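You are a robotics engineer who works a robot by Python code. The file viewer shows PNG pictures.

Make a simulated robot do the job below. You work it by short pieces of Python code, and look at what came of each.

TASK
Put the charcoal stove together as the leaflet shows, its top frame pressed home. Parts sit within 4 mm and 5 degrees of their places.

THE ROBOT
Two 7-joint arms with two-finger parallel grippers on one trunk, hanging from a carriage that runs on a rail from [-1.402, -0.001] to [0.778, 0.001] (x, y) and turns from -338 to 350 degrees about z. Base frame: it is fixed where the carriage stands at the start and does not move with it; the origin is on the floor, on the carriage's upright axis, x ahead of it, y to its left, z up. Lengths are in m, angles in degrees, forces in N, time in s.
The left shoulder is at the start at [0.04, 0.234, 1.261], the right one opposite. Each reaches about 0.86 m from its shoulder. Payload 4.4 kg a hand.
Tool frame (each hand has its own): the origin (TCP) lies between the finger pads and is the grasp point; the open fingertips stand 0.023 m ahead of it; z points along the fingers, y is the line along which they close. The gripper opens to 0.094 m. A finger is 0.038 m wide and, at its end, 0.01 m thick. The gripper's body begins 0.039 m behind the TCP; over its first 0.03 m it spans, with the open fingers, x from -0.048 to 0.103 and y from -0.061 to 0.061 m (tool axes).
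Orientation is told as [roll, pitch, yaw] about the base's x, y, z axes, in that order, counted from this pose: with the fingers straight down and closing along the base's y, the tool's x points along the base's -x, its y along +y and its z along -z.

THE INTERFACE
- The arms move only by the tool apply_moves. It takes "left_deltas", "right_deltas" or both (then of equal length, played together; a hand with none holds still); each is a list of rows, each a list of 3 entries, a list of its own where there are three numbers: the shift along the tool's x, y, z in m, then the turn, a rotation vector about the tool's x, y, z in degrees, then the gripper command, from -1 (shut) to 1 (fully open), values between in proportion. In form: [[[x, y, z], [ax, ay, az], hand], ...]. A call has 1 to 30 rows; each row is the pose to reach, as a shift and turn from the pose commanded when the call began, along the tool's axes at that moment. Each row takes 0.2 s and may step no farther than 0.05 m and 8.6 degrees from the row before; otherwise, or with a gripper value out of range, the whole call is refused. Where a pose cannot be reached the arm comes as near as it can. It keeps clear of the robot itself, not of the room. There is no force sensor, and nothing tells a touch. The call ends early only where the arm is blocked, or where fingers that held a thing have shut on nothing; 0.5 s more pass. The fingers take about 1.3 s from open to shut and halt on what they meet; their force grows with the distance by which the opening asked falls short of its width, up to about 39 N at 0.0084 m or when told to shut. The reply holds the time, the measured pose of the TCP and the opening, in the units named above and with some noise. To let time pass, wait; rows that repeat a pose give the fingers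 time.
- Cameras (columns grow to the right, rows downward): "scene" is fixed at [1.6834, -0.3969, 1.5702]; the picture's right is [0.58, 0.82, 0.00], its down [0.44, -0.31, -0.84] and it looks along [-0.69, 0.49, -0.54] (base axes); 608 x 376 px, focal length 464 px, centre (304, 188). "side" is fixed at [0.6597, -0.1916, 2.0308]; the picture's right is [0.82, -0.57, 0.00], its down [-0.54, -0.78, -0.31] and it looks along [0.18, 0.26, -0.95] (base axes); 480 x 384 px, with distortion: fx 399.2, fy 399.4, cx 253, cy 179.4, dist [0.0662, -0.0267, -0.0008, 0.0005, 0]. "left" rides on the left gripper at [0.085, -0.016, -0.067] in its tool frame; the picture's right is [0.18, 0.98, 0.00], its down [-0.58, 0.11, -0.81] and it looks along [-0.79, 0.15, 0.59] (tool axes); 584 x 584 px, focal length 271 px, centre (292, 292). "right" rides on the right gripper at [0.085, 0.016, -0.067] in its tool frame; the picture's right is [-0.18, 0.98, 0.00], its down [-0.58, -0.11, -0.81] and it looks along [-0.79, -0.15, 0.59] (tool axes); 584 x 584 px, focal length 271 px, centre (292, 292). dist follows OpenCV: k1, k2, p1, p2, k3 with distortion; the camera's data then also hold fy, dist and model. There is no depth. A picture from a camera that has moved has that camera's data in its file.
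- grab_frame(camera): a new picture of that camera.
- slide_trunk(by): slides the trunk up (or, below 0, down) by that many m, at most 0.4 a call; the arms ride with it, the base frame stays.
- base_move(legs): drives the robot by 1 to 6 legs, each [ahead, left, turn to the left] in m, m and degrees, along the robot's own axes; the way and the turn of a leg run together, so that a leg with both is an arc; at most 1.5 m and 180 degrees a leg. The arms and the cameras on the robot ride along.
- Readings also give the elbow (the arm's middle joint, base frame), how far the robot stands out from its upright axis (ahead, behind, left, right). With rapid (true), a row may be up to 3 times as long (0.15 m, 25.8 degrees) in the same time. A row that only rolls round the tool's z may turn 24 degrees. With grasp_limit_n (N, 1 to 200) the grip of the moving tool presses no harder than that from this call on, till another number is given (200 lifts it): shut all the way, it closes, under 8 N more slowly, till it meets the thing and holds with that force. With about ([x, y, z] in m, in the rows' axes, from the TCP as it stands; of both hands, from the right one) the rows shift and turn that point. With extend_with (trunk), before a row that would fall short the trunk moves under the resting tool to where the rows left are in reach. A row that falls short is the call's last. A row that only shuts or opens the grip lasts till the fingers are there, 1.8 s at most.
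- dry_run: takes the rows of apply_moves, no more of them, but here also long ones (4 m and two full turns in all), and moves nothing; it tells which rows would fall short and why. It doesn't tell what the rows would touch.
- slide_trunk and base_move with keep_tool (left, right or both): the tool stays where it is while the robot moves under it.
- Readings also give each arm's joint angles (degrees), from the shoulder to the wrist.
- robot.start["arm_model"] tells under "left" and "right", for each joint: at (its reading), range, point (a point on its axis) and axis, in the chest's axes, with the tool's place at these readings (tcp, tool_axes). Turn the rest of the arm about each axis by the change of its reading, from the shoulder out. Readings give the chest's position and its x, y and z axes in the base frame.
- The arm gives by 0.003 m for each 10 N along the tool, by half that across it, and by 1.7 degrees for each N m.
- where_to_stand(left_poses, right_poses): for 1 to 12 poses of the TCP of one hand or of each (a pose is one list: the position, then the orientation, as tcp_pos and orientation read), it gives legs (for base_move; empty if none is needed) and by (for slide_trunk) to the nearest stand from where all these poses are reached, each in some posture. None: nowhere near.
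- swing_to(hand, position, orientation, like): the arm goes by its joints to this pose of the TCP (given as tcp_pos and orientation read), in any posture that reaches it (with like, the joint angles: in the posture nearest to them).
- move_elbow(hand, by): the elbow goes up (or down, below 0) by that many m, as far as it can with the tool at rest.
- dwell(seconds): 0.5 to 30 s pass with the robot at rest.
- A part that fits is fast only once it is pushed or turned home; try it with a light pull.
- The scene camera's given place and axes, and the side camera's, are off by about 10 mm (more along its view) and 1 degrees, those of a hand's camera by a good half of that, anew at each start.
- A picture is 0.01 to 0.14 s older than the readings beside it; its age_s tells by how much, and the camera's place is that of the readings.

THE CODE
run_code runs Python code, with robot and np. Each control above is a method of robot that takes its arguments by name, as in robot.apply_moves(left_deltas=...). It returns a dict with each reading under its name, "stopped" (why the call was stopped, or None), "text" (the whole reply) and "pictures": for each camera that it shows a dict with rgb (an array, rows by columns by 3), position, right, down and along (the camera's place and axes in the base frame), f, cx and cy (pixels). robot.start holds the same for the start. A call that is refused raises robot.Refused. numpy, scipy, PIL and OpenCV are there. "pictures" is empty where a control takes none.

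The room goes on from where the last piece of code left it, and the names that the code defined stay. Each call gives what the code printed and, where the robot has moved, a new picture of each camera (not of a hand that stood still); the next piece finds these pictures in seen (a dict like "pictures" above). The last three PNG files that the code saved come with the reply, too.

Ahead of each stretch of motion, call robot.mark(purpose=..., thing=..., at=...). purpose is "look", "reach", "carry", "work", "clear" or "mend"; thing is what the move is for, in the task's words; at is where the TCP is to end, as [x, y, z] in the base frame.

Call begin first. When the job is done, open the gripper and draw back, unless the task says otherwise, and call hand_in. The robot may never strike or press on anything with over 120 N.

Request:
begin()

```text
The code runs in /workdir/runs/start0.
time: 0.0
left_tcp_pos: [0.5006, 0.2547, 1.1643]
left_orientation: [0.0, 0.0, 0.0]
left_finger_gap: 0.094
left_joint angles: [71.7, 45.8, -54.0, 107.8, 84.1, -115.2, 56.7]
left_elbow: [0.3092, 0.4829, 1.1903]
right_tcp_pos: [0.6099, -0.1234, 1.186]
right_orientation: [-0.1, 0.0, 0.0]
right_finger_gap: 0.0938
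right_joint angles: [80.3, 19.9, -58.2, 77.4, 73.5, -115.2, 51.2]
right_elbow: [0.3983, -0.3369, 1.2152]
trunk travel left (down, up): [-0.398, 0.372]
robot x, y, heading: [-0.0, -0.0006, -0.1]
stands out: [0.664, 0.094, 0.568, 0.421]
chest position: [0.0001, 0.0007, 1.2604]
chest axes: [[1.0, 0.0, 0.0], [0.0, 1.0, 0.0], [0.0, 0.0, 1.0]]
at 0 s; pictures: scene, right, left, side
```

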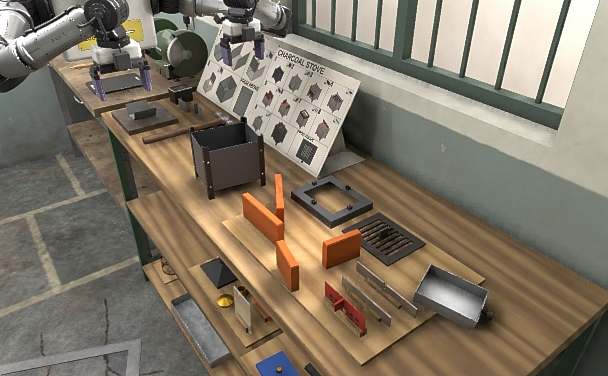

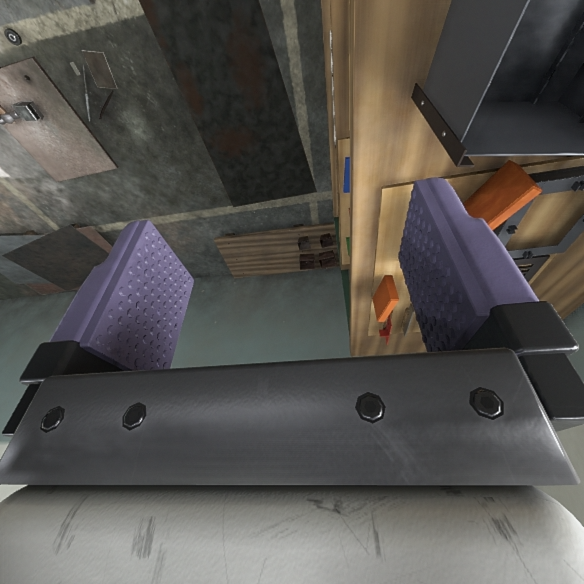

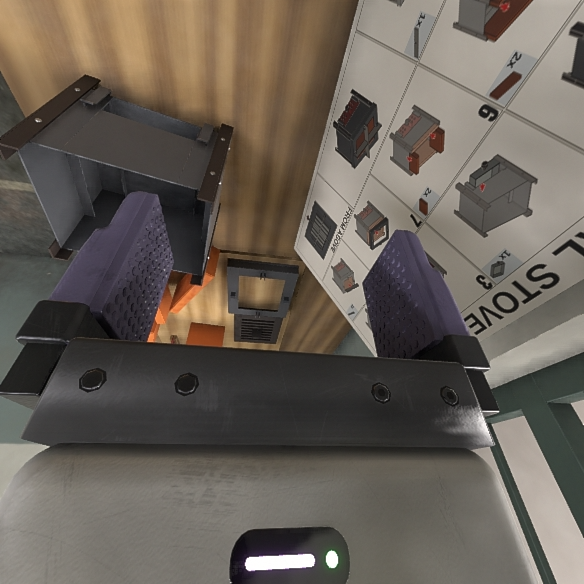

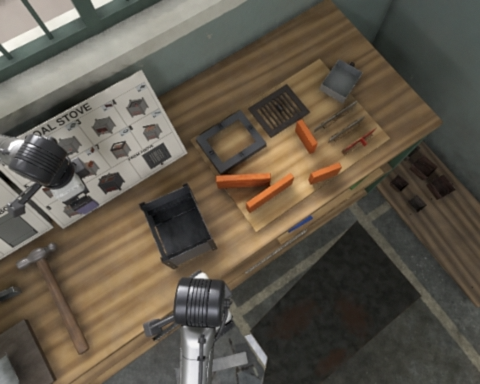

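```python
from PIL import Image
import cv2, json
S=robot.start
print(S.keys())
for k,p in S['pictures'].items():
    print(k,{a:(b if a!='rgb' else b.shape) for a,b in p.items()})
print(S['arm_model'])
def crop(p,box,s,name):
    a=p['rgb'] if isinstance(p,dict) else p
    im=Image.fromarray(np.asarray(a).astype(np.uint8)).crop(box)
    im=im.resize((int(im.width*s),int(im.height*s)),Image.LANCZOS); im.save(name)
P0=S['pictures']
crop(P0['scene'],(190,20,380,190),6,'a.png')
crop(P0['side'],(0,60,200,270),5,'b.png')
crop(P0['left'],(280,0,584,340),3.5,'c.png')
```

```text
dict_keys(['stopped', 'text', 'time', 'left_tcp_pos', 'left_orientation', 'left_finger_gap', 'left_joint angles', 'left_elbow', 'right_tcp_pos', 'right_orientation', 'right_finger_gap', 'right_joint angles', 'right_elbow', 'trunk travel left (down, up)', 'robot x, y, heading', 'stands out', 'chest position', 'chest axes', 'pictures', 'arm_model'])
scene {'position': array([ 1.6834, -0.3969,  1.5702]), 'right': array([0.5769, 0.8168, 0.    ]), 'down': array([ 0.4399, -0.3107, -0.8426]), 'along': array([-0.6883,  0.4861, -0.5385]), 'f': 464.5, 'cx': 304.0, 'cy': 188.0, 'age_s': 0.085, 'rgb': (376, 608, 3)}
right {'position': array([ 0.5246, -0.1076,  1.2529]), 'right': array([ 1.841e-01,  9.829e-01, -9.000e-04]), 'down': array([ 0.5816, -0.1082,  0.8062]), 'along': array([ 0.7923, -0.149 , -0.5916]), 'f': 271.3, 'cx': 292.0, 'cy': 292.0, 'age_s': 0.078, 'rgb': (584, 584, 3)}
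left {'position': array([0.4148, 0.2384, 1.2309]), 'right': array([-0.1837,  0.983 ,  0.0012]), 'down': array([0.5822, 0.1079, 0.8058]), 'along': array([ 0.792 ,  0.1488, -0.5922]), 'f': 271.3, 'cx': 292.0, 'cy': 292.0, 'age_s': 0.065, 'rgb': (584, 584, 3)}
side {'position': array([ 0.6597, -0.1916,  2.0308]), 'right': array([ 0.8191, -0.5737,  0.    ]), 'down': array([-0.5448, -0.7778, -0.3136]), 'along': array([ 0.1799,  0.2568, -0.9496]), 'f': 399.2, 'cx': 253.0, 'cy': 179.4, 'fy': 399.4, 'dist': array([ 0.0662, -0.0267, -0.0008,  0.0005,  0.    ]), 'model': 'radial', 'age_s': 0.089, 'rgb': (384, 480, 3)}
{'left': {'at': [71.68, 45.77, -53.97, 107.83, 84.07, -115.17, 56.7], 'range': [[-66.0, 170.0], [-23.0, 147.0], [-147.0, 147.0], [2.0, 144.0], [-164.0, 164.0], [-115.0, 115.0], [-172.0, 172.0]], 'point': [[0.04, 0.1614, 0.0], [0.04, 0.2343, 0.0], [0.1144, 0.3149, -0.0246], [0.311, 0.4851, -0.0703], [0.3895, 0.4222, -0.029], [0.4995, 0.2548, 0.0652], [0.4995, 0.2548, 0.0102]], 'axis': [[0.0, -1.0, 0.0], [0.3143, 0.0, 0.9493], [-0.6622, -0.7166, 0.2192], [0.1459, -0.4102, -0.9002], [-0.497, 0.7564, -0.4252], [-0.8358, -0.5491, 0.0001], [0.0001, 0.0, 1.0]], 'slides': [False, False, False, False, False, False, False], 'tcp': [0.4995, 0.2548, -0.0968], 'tool_axes': [[-1.0, 0.0, 0.0001], [0.0, 1.0, 0.0], [-0.0001, 0.0, -1.0]]}, 'right': {'at': [80.3, 19.87, -58.18, 77.4, 73.45, -115.17, 51.19], 'range': [[-66.0, 170.0], [-23.0, 147.0], [-147.0, 147.0], [2.0, 144.0], [-164.0, 164.0], [-115.0, 115.0], [-172.0, 172.0]], 'point': [[0.04, -0.1614, 0.0], [0.04, -0.2344, 0.0], [0.1442, -0.2725, -0.0178], [0.3988, -0.3367, -0.0446], [0.4836, -0.279, -0.0083], [0.6091, -0.1228, 0.0858], [0.6091, -0.1228, 0.0308]], 'axis': [[0.0, -1.0, 0.0], [-0.1684, 0.0, -0.9857], [0.927, -0.3399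, -0.1584], [-0.0336, -0.4959, 0.8677], [0.5668, 0.7057, 0.4252], [0.7795, -0.6264, 0.0004], [0.0003, -0.0003, -1.0]], 'slides': [False, False, False, False, False, False, False], 'tcp': [0.6091, -0.1228, -0.0762], 'tool_axes': [[-1.0, -0.0004, -0.0003], [-0.0004, 1.0, -0.0003], [0.0003, -0.0003, -1.0]]}}
at 0 s; pictures: a.png, b.png, c.png
```

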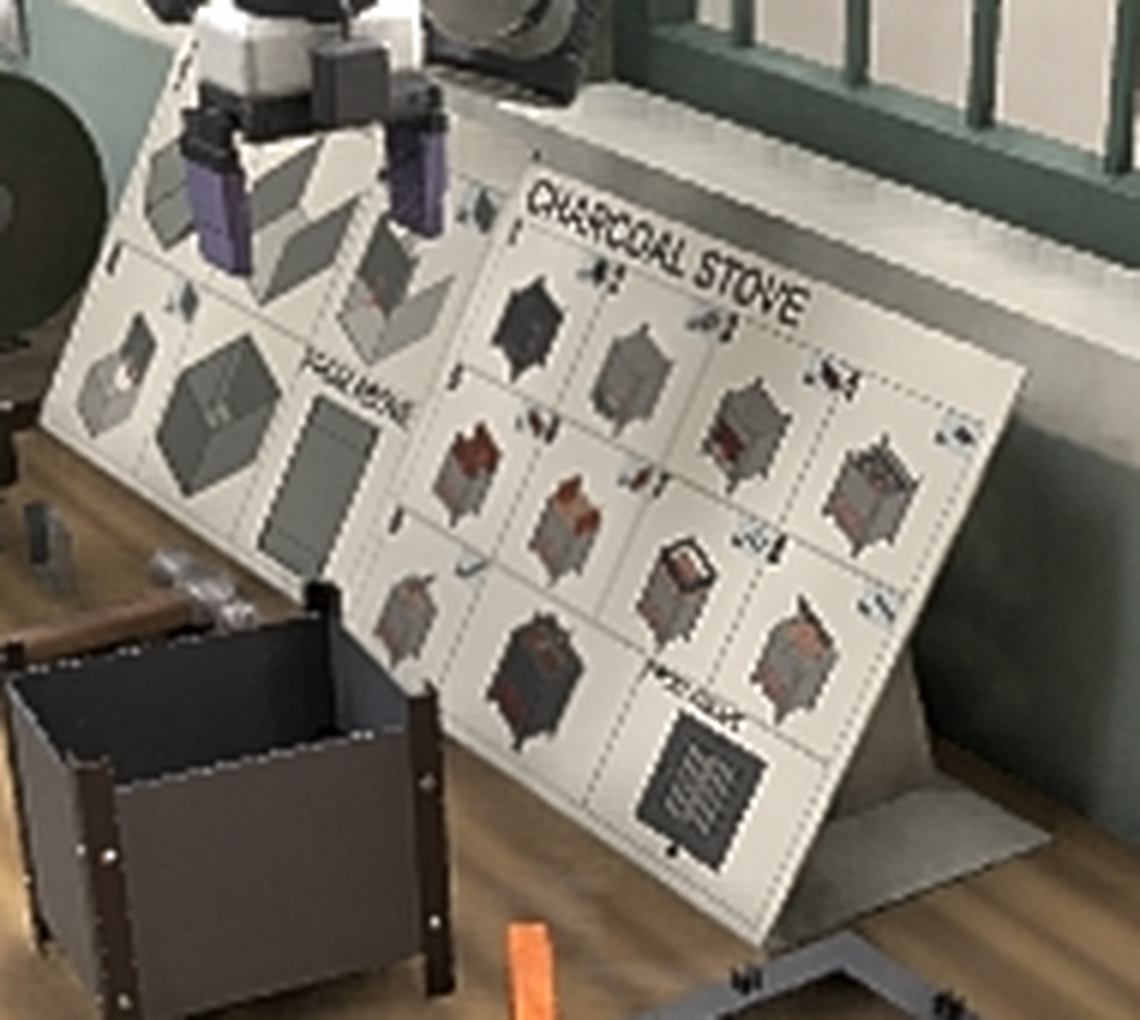

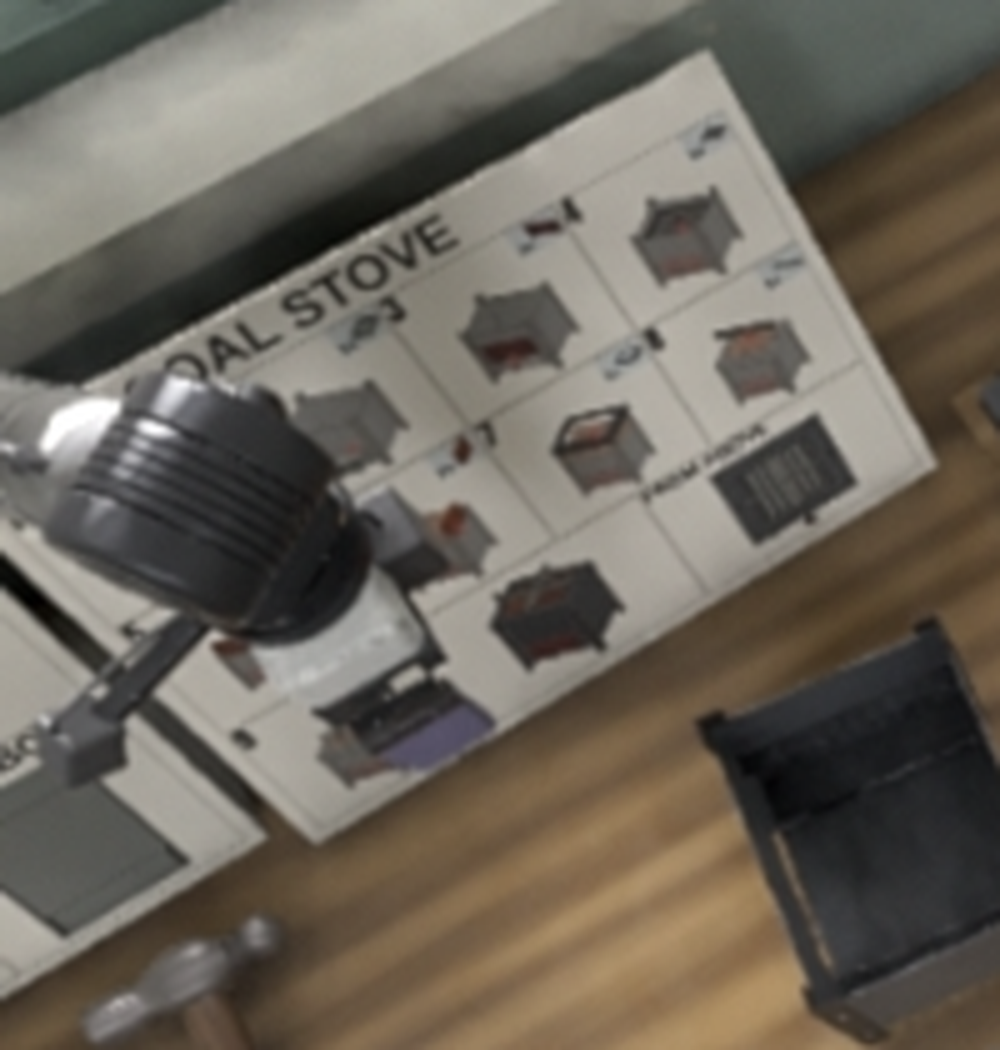

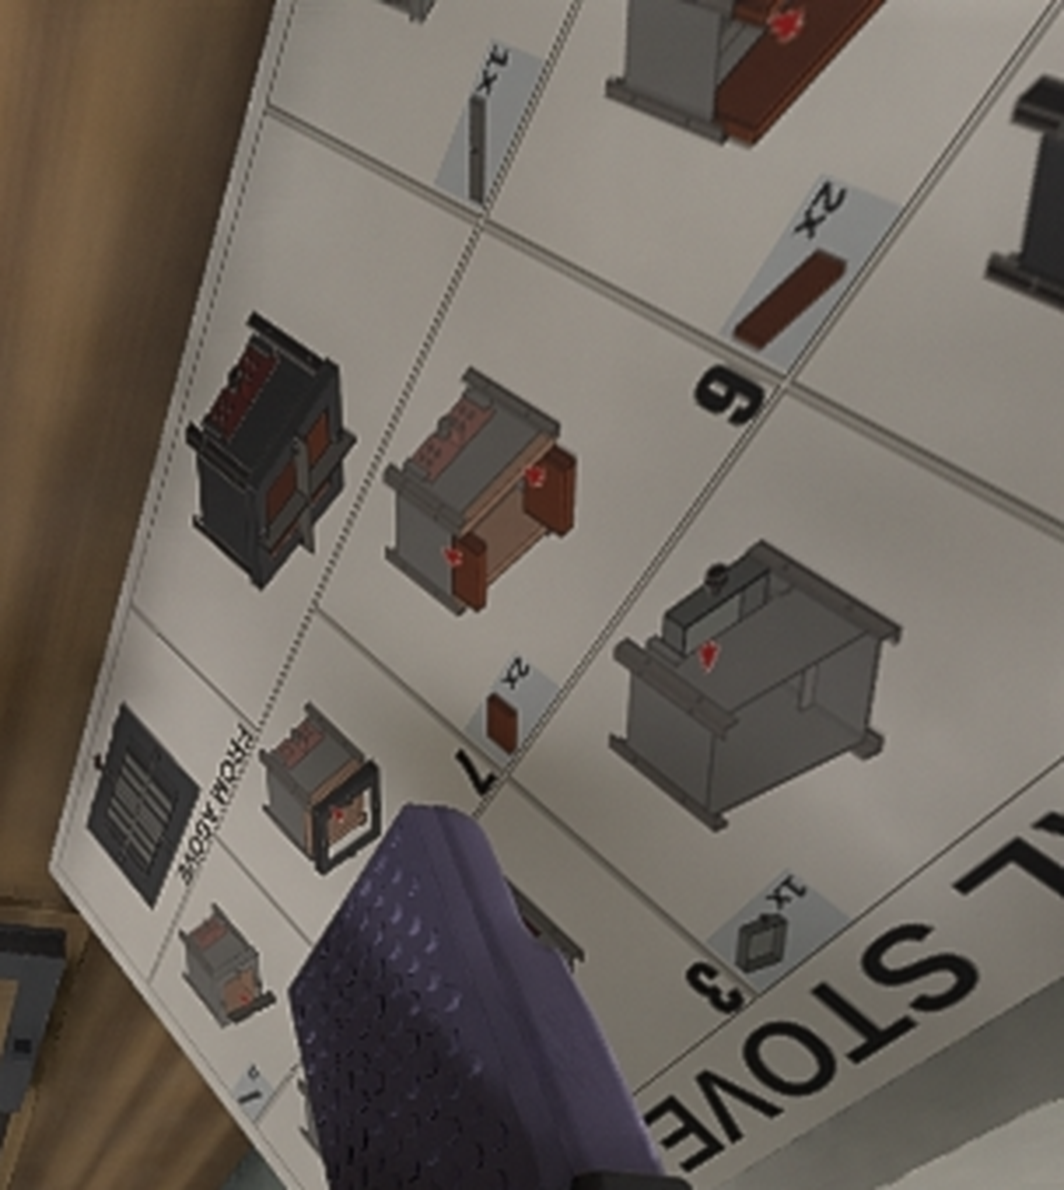

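```python
def grab(cam,n=1):
    fr=[]
    for i in range(n):
        r=robot.grab_frame(camera=cam); p=dict(r['pictures'][cam]); fr.append(np.asarray(p['rgb']).astype(float))
    p['rgb']=np.clip(np.mean(fr,0)+.5,0,255).astype(np.uint8); return p
r=robot.grab_frame(camera='scene'); print(r['text'])
A={c:grab(c,8) for c in ['scene','side','left','right']}
crop(A['scene'],(220,160,500,370),4.5,'a.png')
crop(A['side'],(180,45,400,240),6,'b.png')
crop(A['left'],(0,60,310,360),4,'c.png')
```

```text
taken
at 0 s; pictures: a.png, b.png, c.png
```

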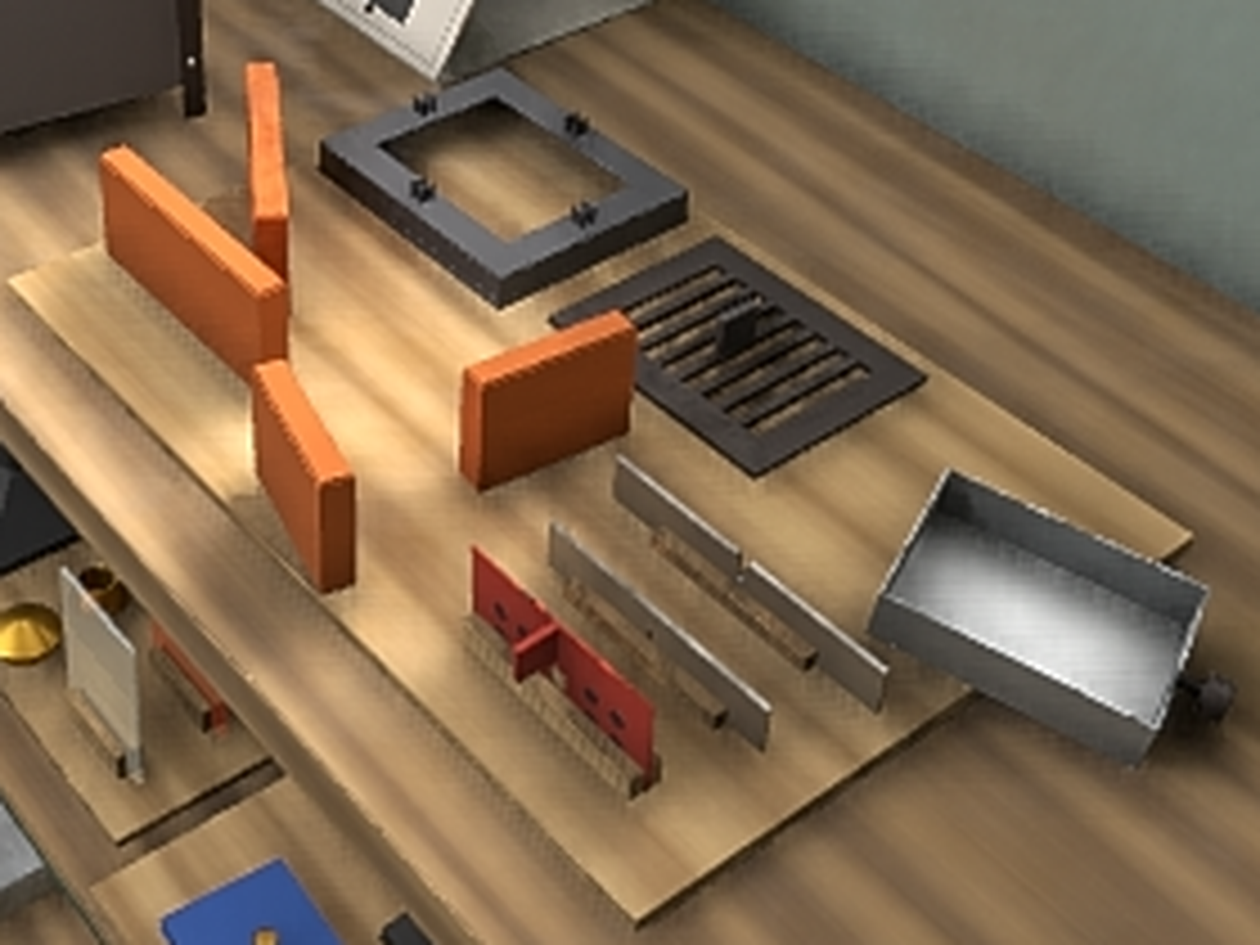

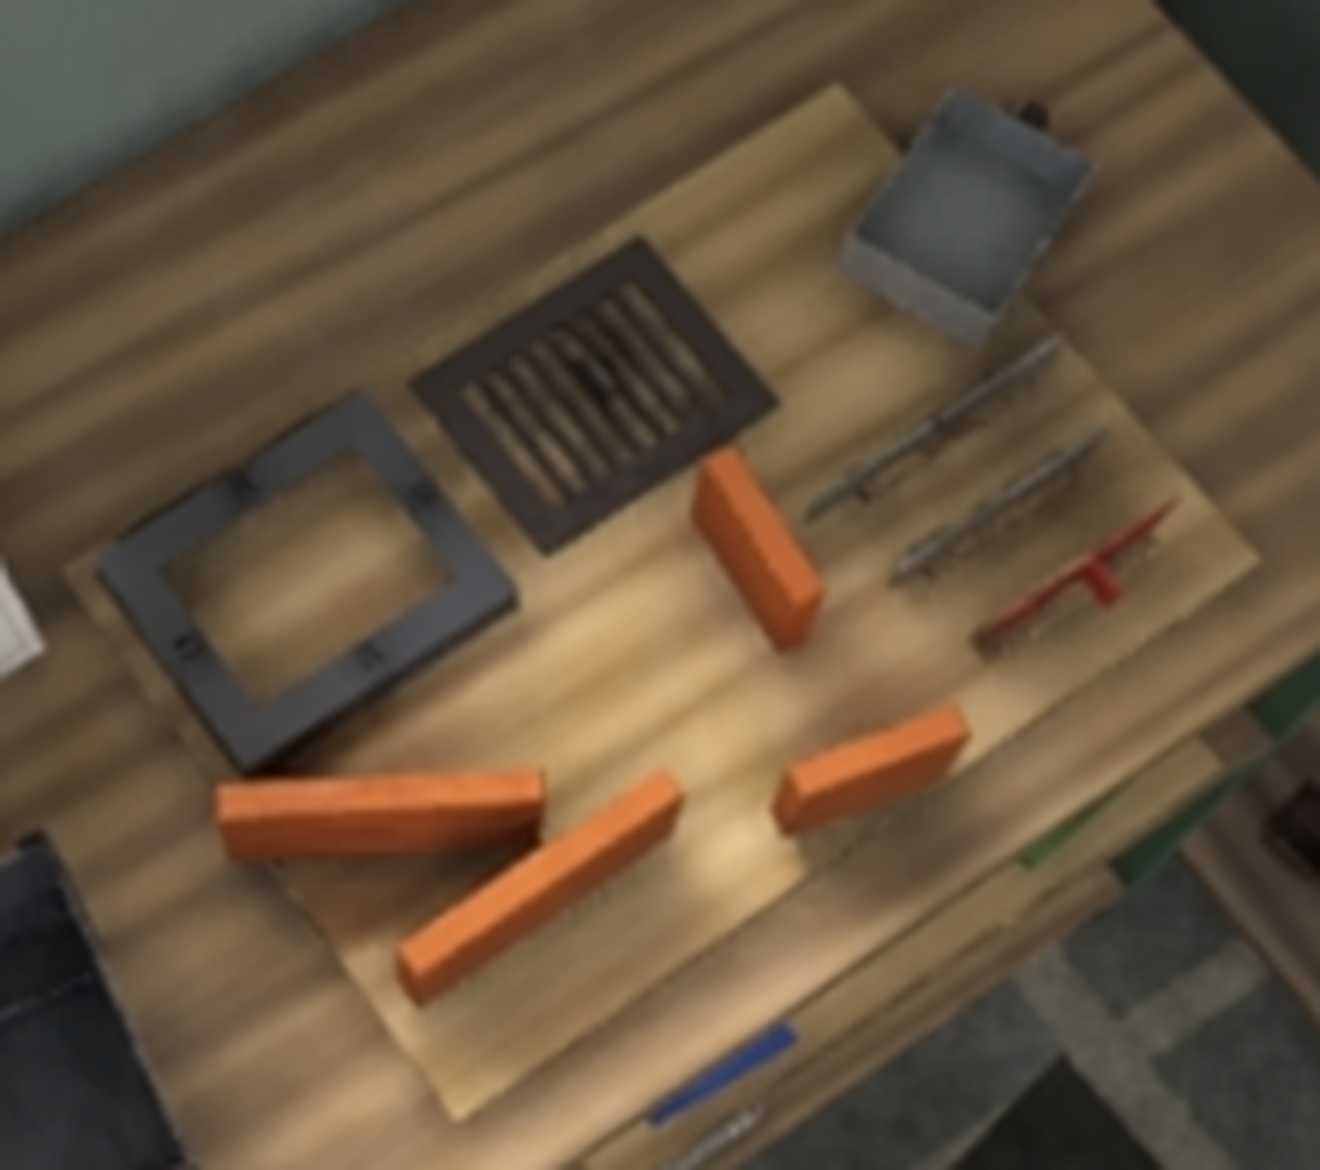

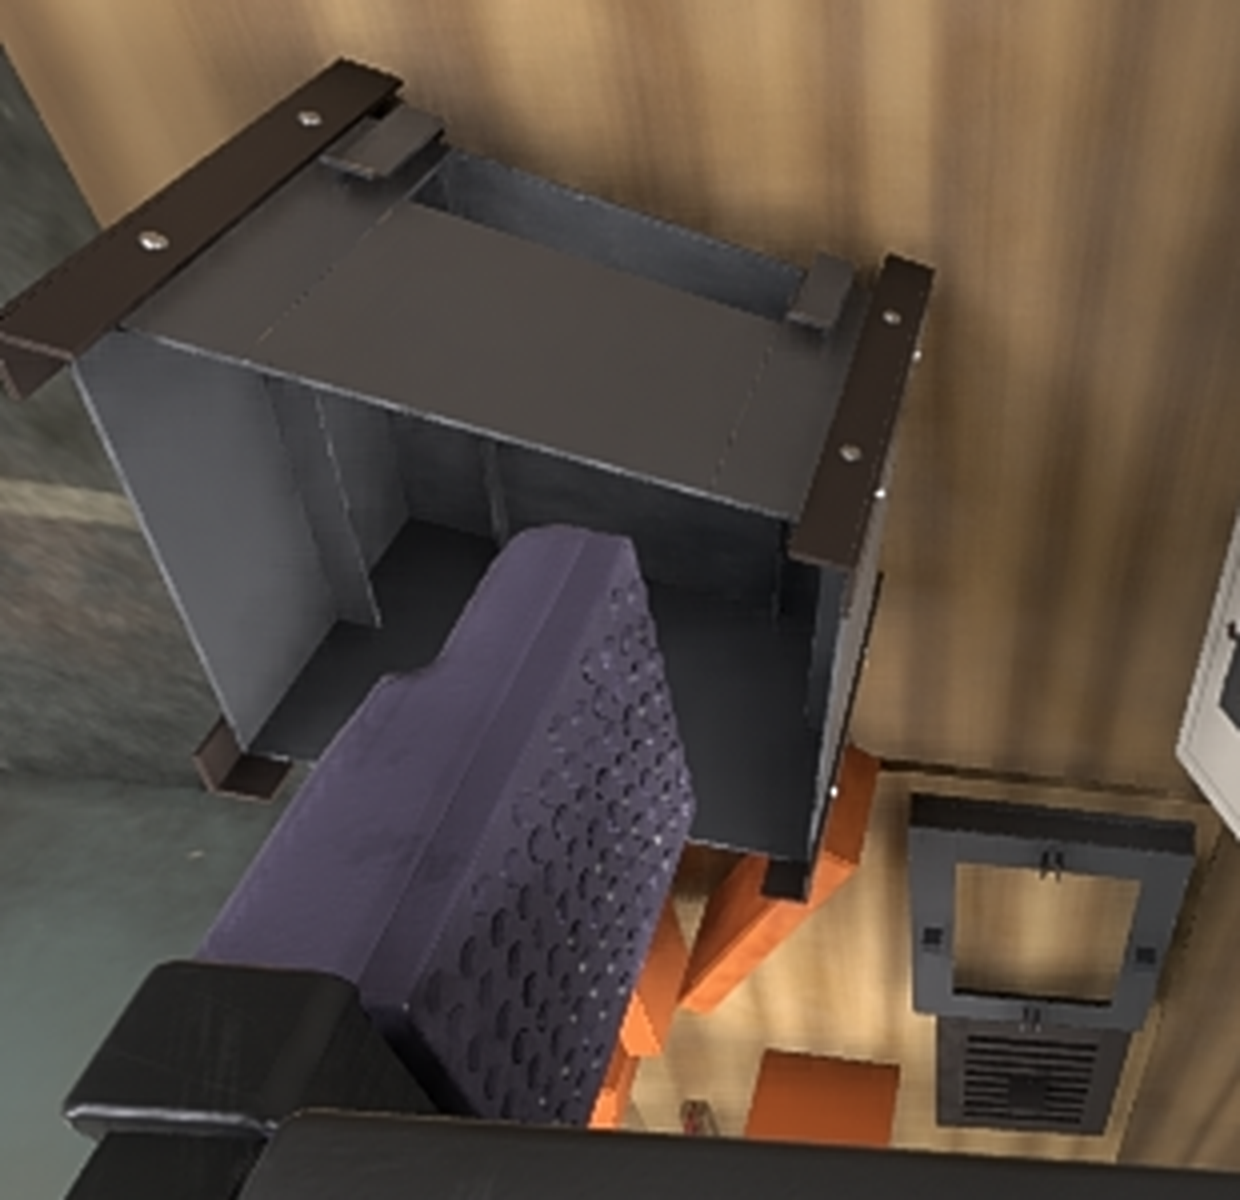

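```python
from scipy.spatial.transform import Rotation as Rot
from scipy.optimize import least_squares
np.set_printoptions(precision=4,suppress=True,linewidth=160)
def camR(p):
    M=np.array([p['right'],p['down'],p['along']],float).T
    u,s,v=np.linalg.svd(M); return u@v
def Kof(p): return np.array([[p['f'],0,p['cx']],[0,p.get('fy',p['f']),p['cy']],[0,0,1.]])
def proj(p,X):
    X=np.atleast_2d(np.array(X,float)); c=(X-p['position'])@camR(p)
    x=c[:,0]/c[:,2]; y=c[:,1]/c[:,2]
    if 'dist' in p:
        k1,k2,p1,p2,k3=p['dist']; r2=x*x+y*y; g=1+k1*r2+k2*r2**2+k3*r2**3
        x,y=x*g+2*p1*x*y+p2*(r2+2*x*x), y*g+p1*(r2+2*y*y)+2*p2*x*y
    return np.c_[p['f']*x+p['cx'],p.get('fy',p['f'])*y+p['cy']]
def ray(p,uv):
    uv=np.array(uv,float)
    if 'dist' in p: n=cv2.undistortPoints(uv.reshape(1,1,2),Kof(p),np.array(p['dist'])).ravel()
    else: n=(uv-[p['cx'],p['cy']])/p['f']
    d=camR(p)@np.r_[n,1]; return np.array(p['position'],float),d/np.linalg.norm(d)
def onz(p,uv,z):
    o,d=ray(p,uv); return o+d*(z-o[2])/d[2]
def tri(obs):
    M=np.zeros((3,3));b=np.zeros(3)
    for p,uv in obs:
        o,d=ray(p,uv);Q=np.eye(3)-np.outer(d,d);M+=Q;b+=Q@o
    X=np.linalg.solve(M,b)
    X=least_squares(lambda X:np.concatenate([proj(p,X)[0]-uv for p,uv in obs]),X).x
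    return X,[np.round(proj(p,X)[0]-uv,1) for p,uv in obs]
def rotcrop(p,c,half,s,ang,name=None):
    a=p['rgb']; n=int(2*half*s)
    M=cv2.getRotationMatrix2D(c,ang,s); M[:,2]+=np.array([n/2,n/2])-c
    o=cv2.warpAffine(a,M,(n,n),flags=cv2.INTER_CUBIC)
    if name: Image.fromarray(o).save(name)
    return o
def gam(a,g=0.7): return (255*(a/255.)**g).astype(np.uint8)
L=A['left']
Image.fromarray(gam(np.hstack([rotcrop(L,(495,195),50,8,150),rotcrop(L,(417,140),50,8,125)]))).save('a.png')
Image.fromarray(gam(np.hstack([rotcrop(L,(357,128),45,9,110),rotcrop(L,(322,228),45,9,110)]),0.55)).save('b.png')
Image.fromarray(gam(np.hstack([rotcrop(L,(372,225),30,13,120),rotcrop(L,(345,277),30,13,120)]))).save('c.png')
```

```text
at 0 s; pictures: a.png, b.png, c.png
```

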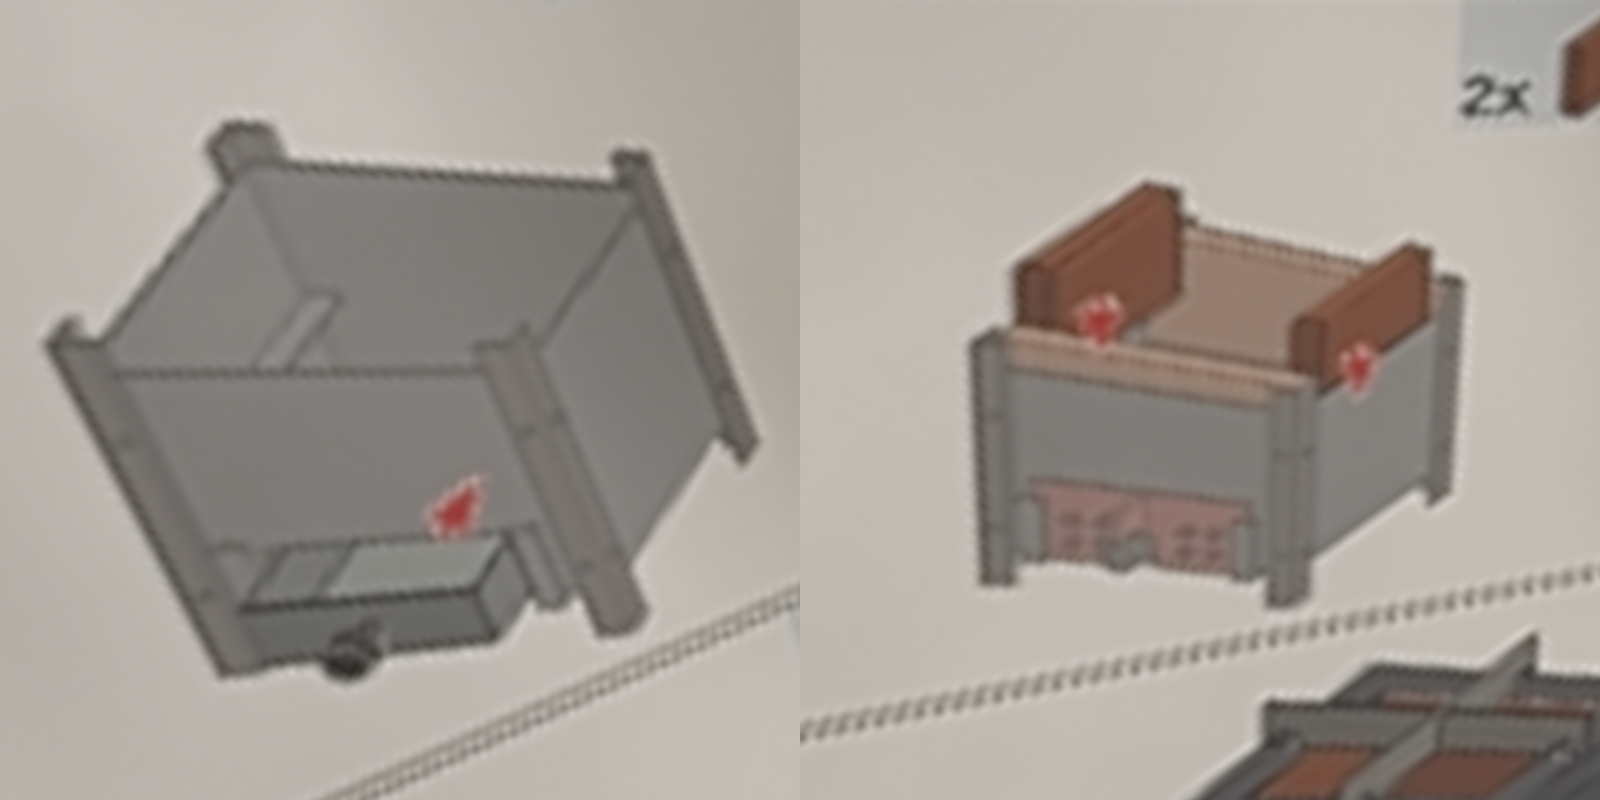

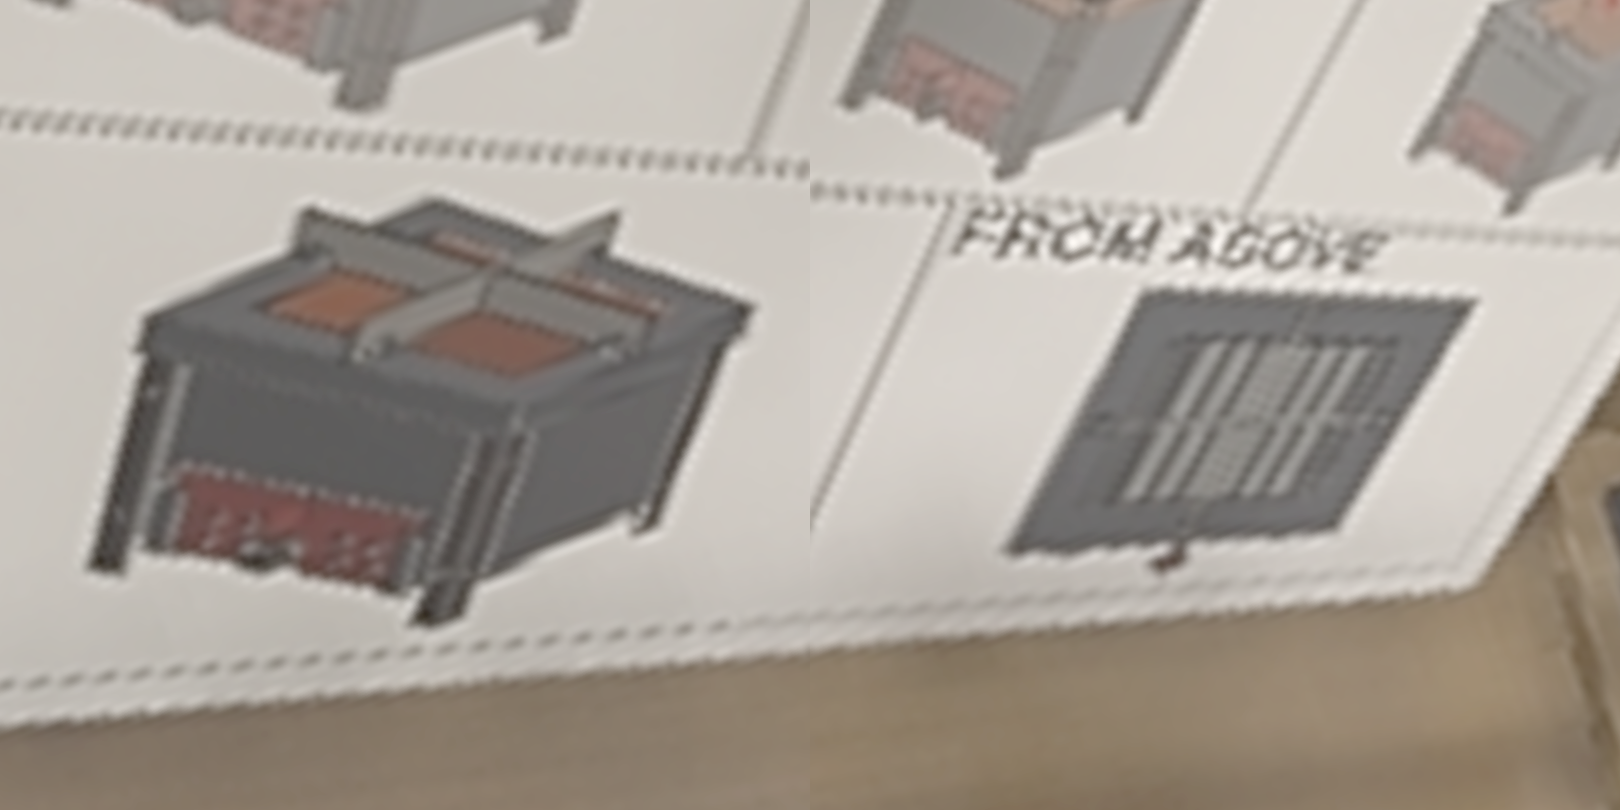

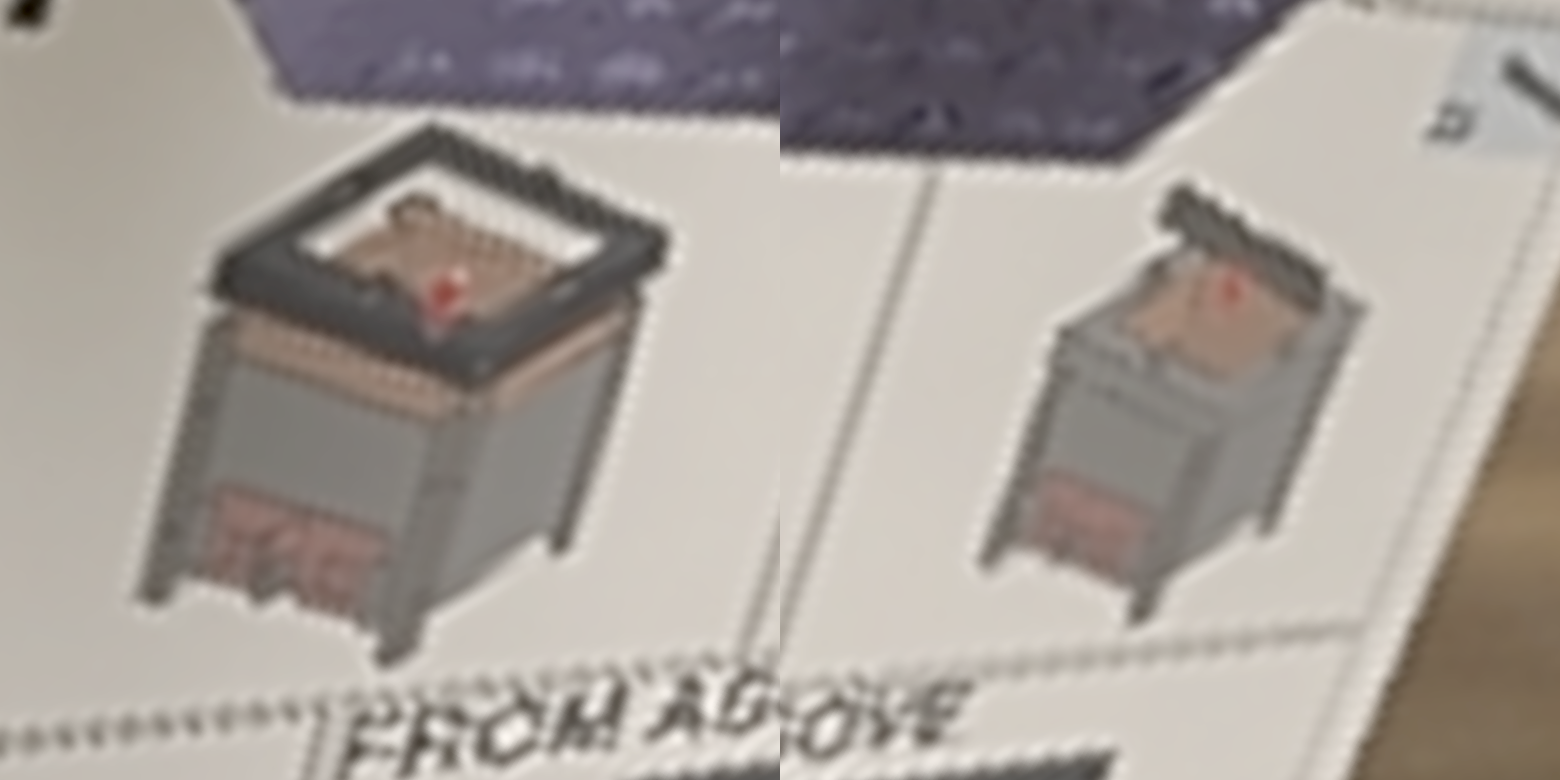

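```python
def cropg(p,box,s,name,g=0.7):
    crop(gam(p['rgb'],g),box,s,name)
cropg(A['scene'],(180,105,290,215),10,'a.png')
cropg(A['side'],(125,170,235,280),10,'b.png',0.5)
cropg(A['right'],(364,0,584,280),4,'c.png')
```

```text
at 0 s; pictures: a.png, b.png, c.png
```

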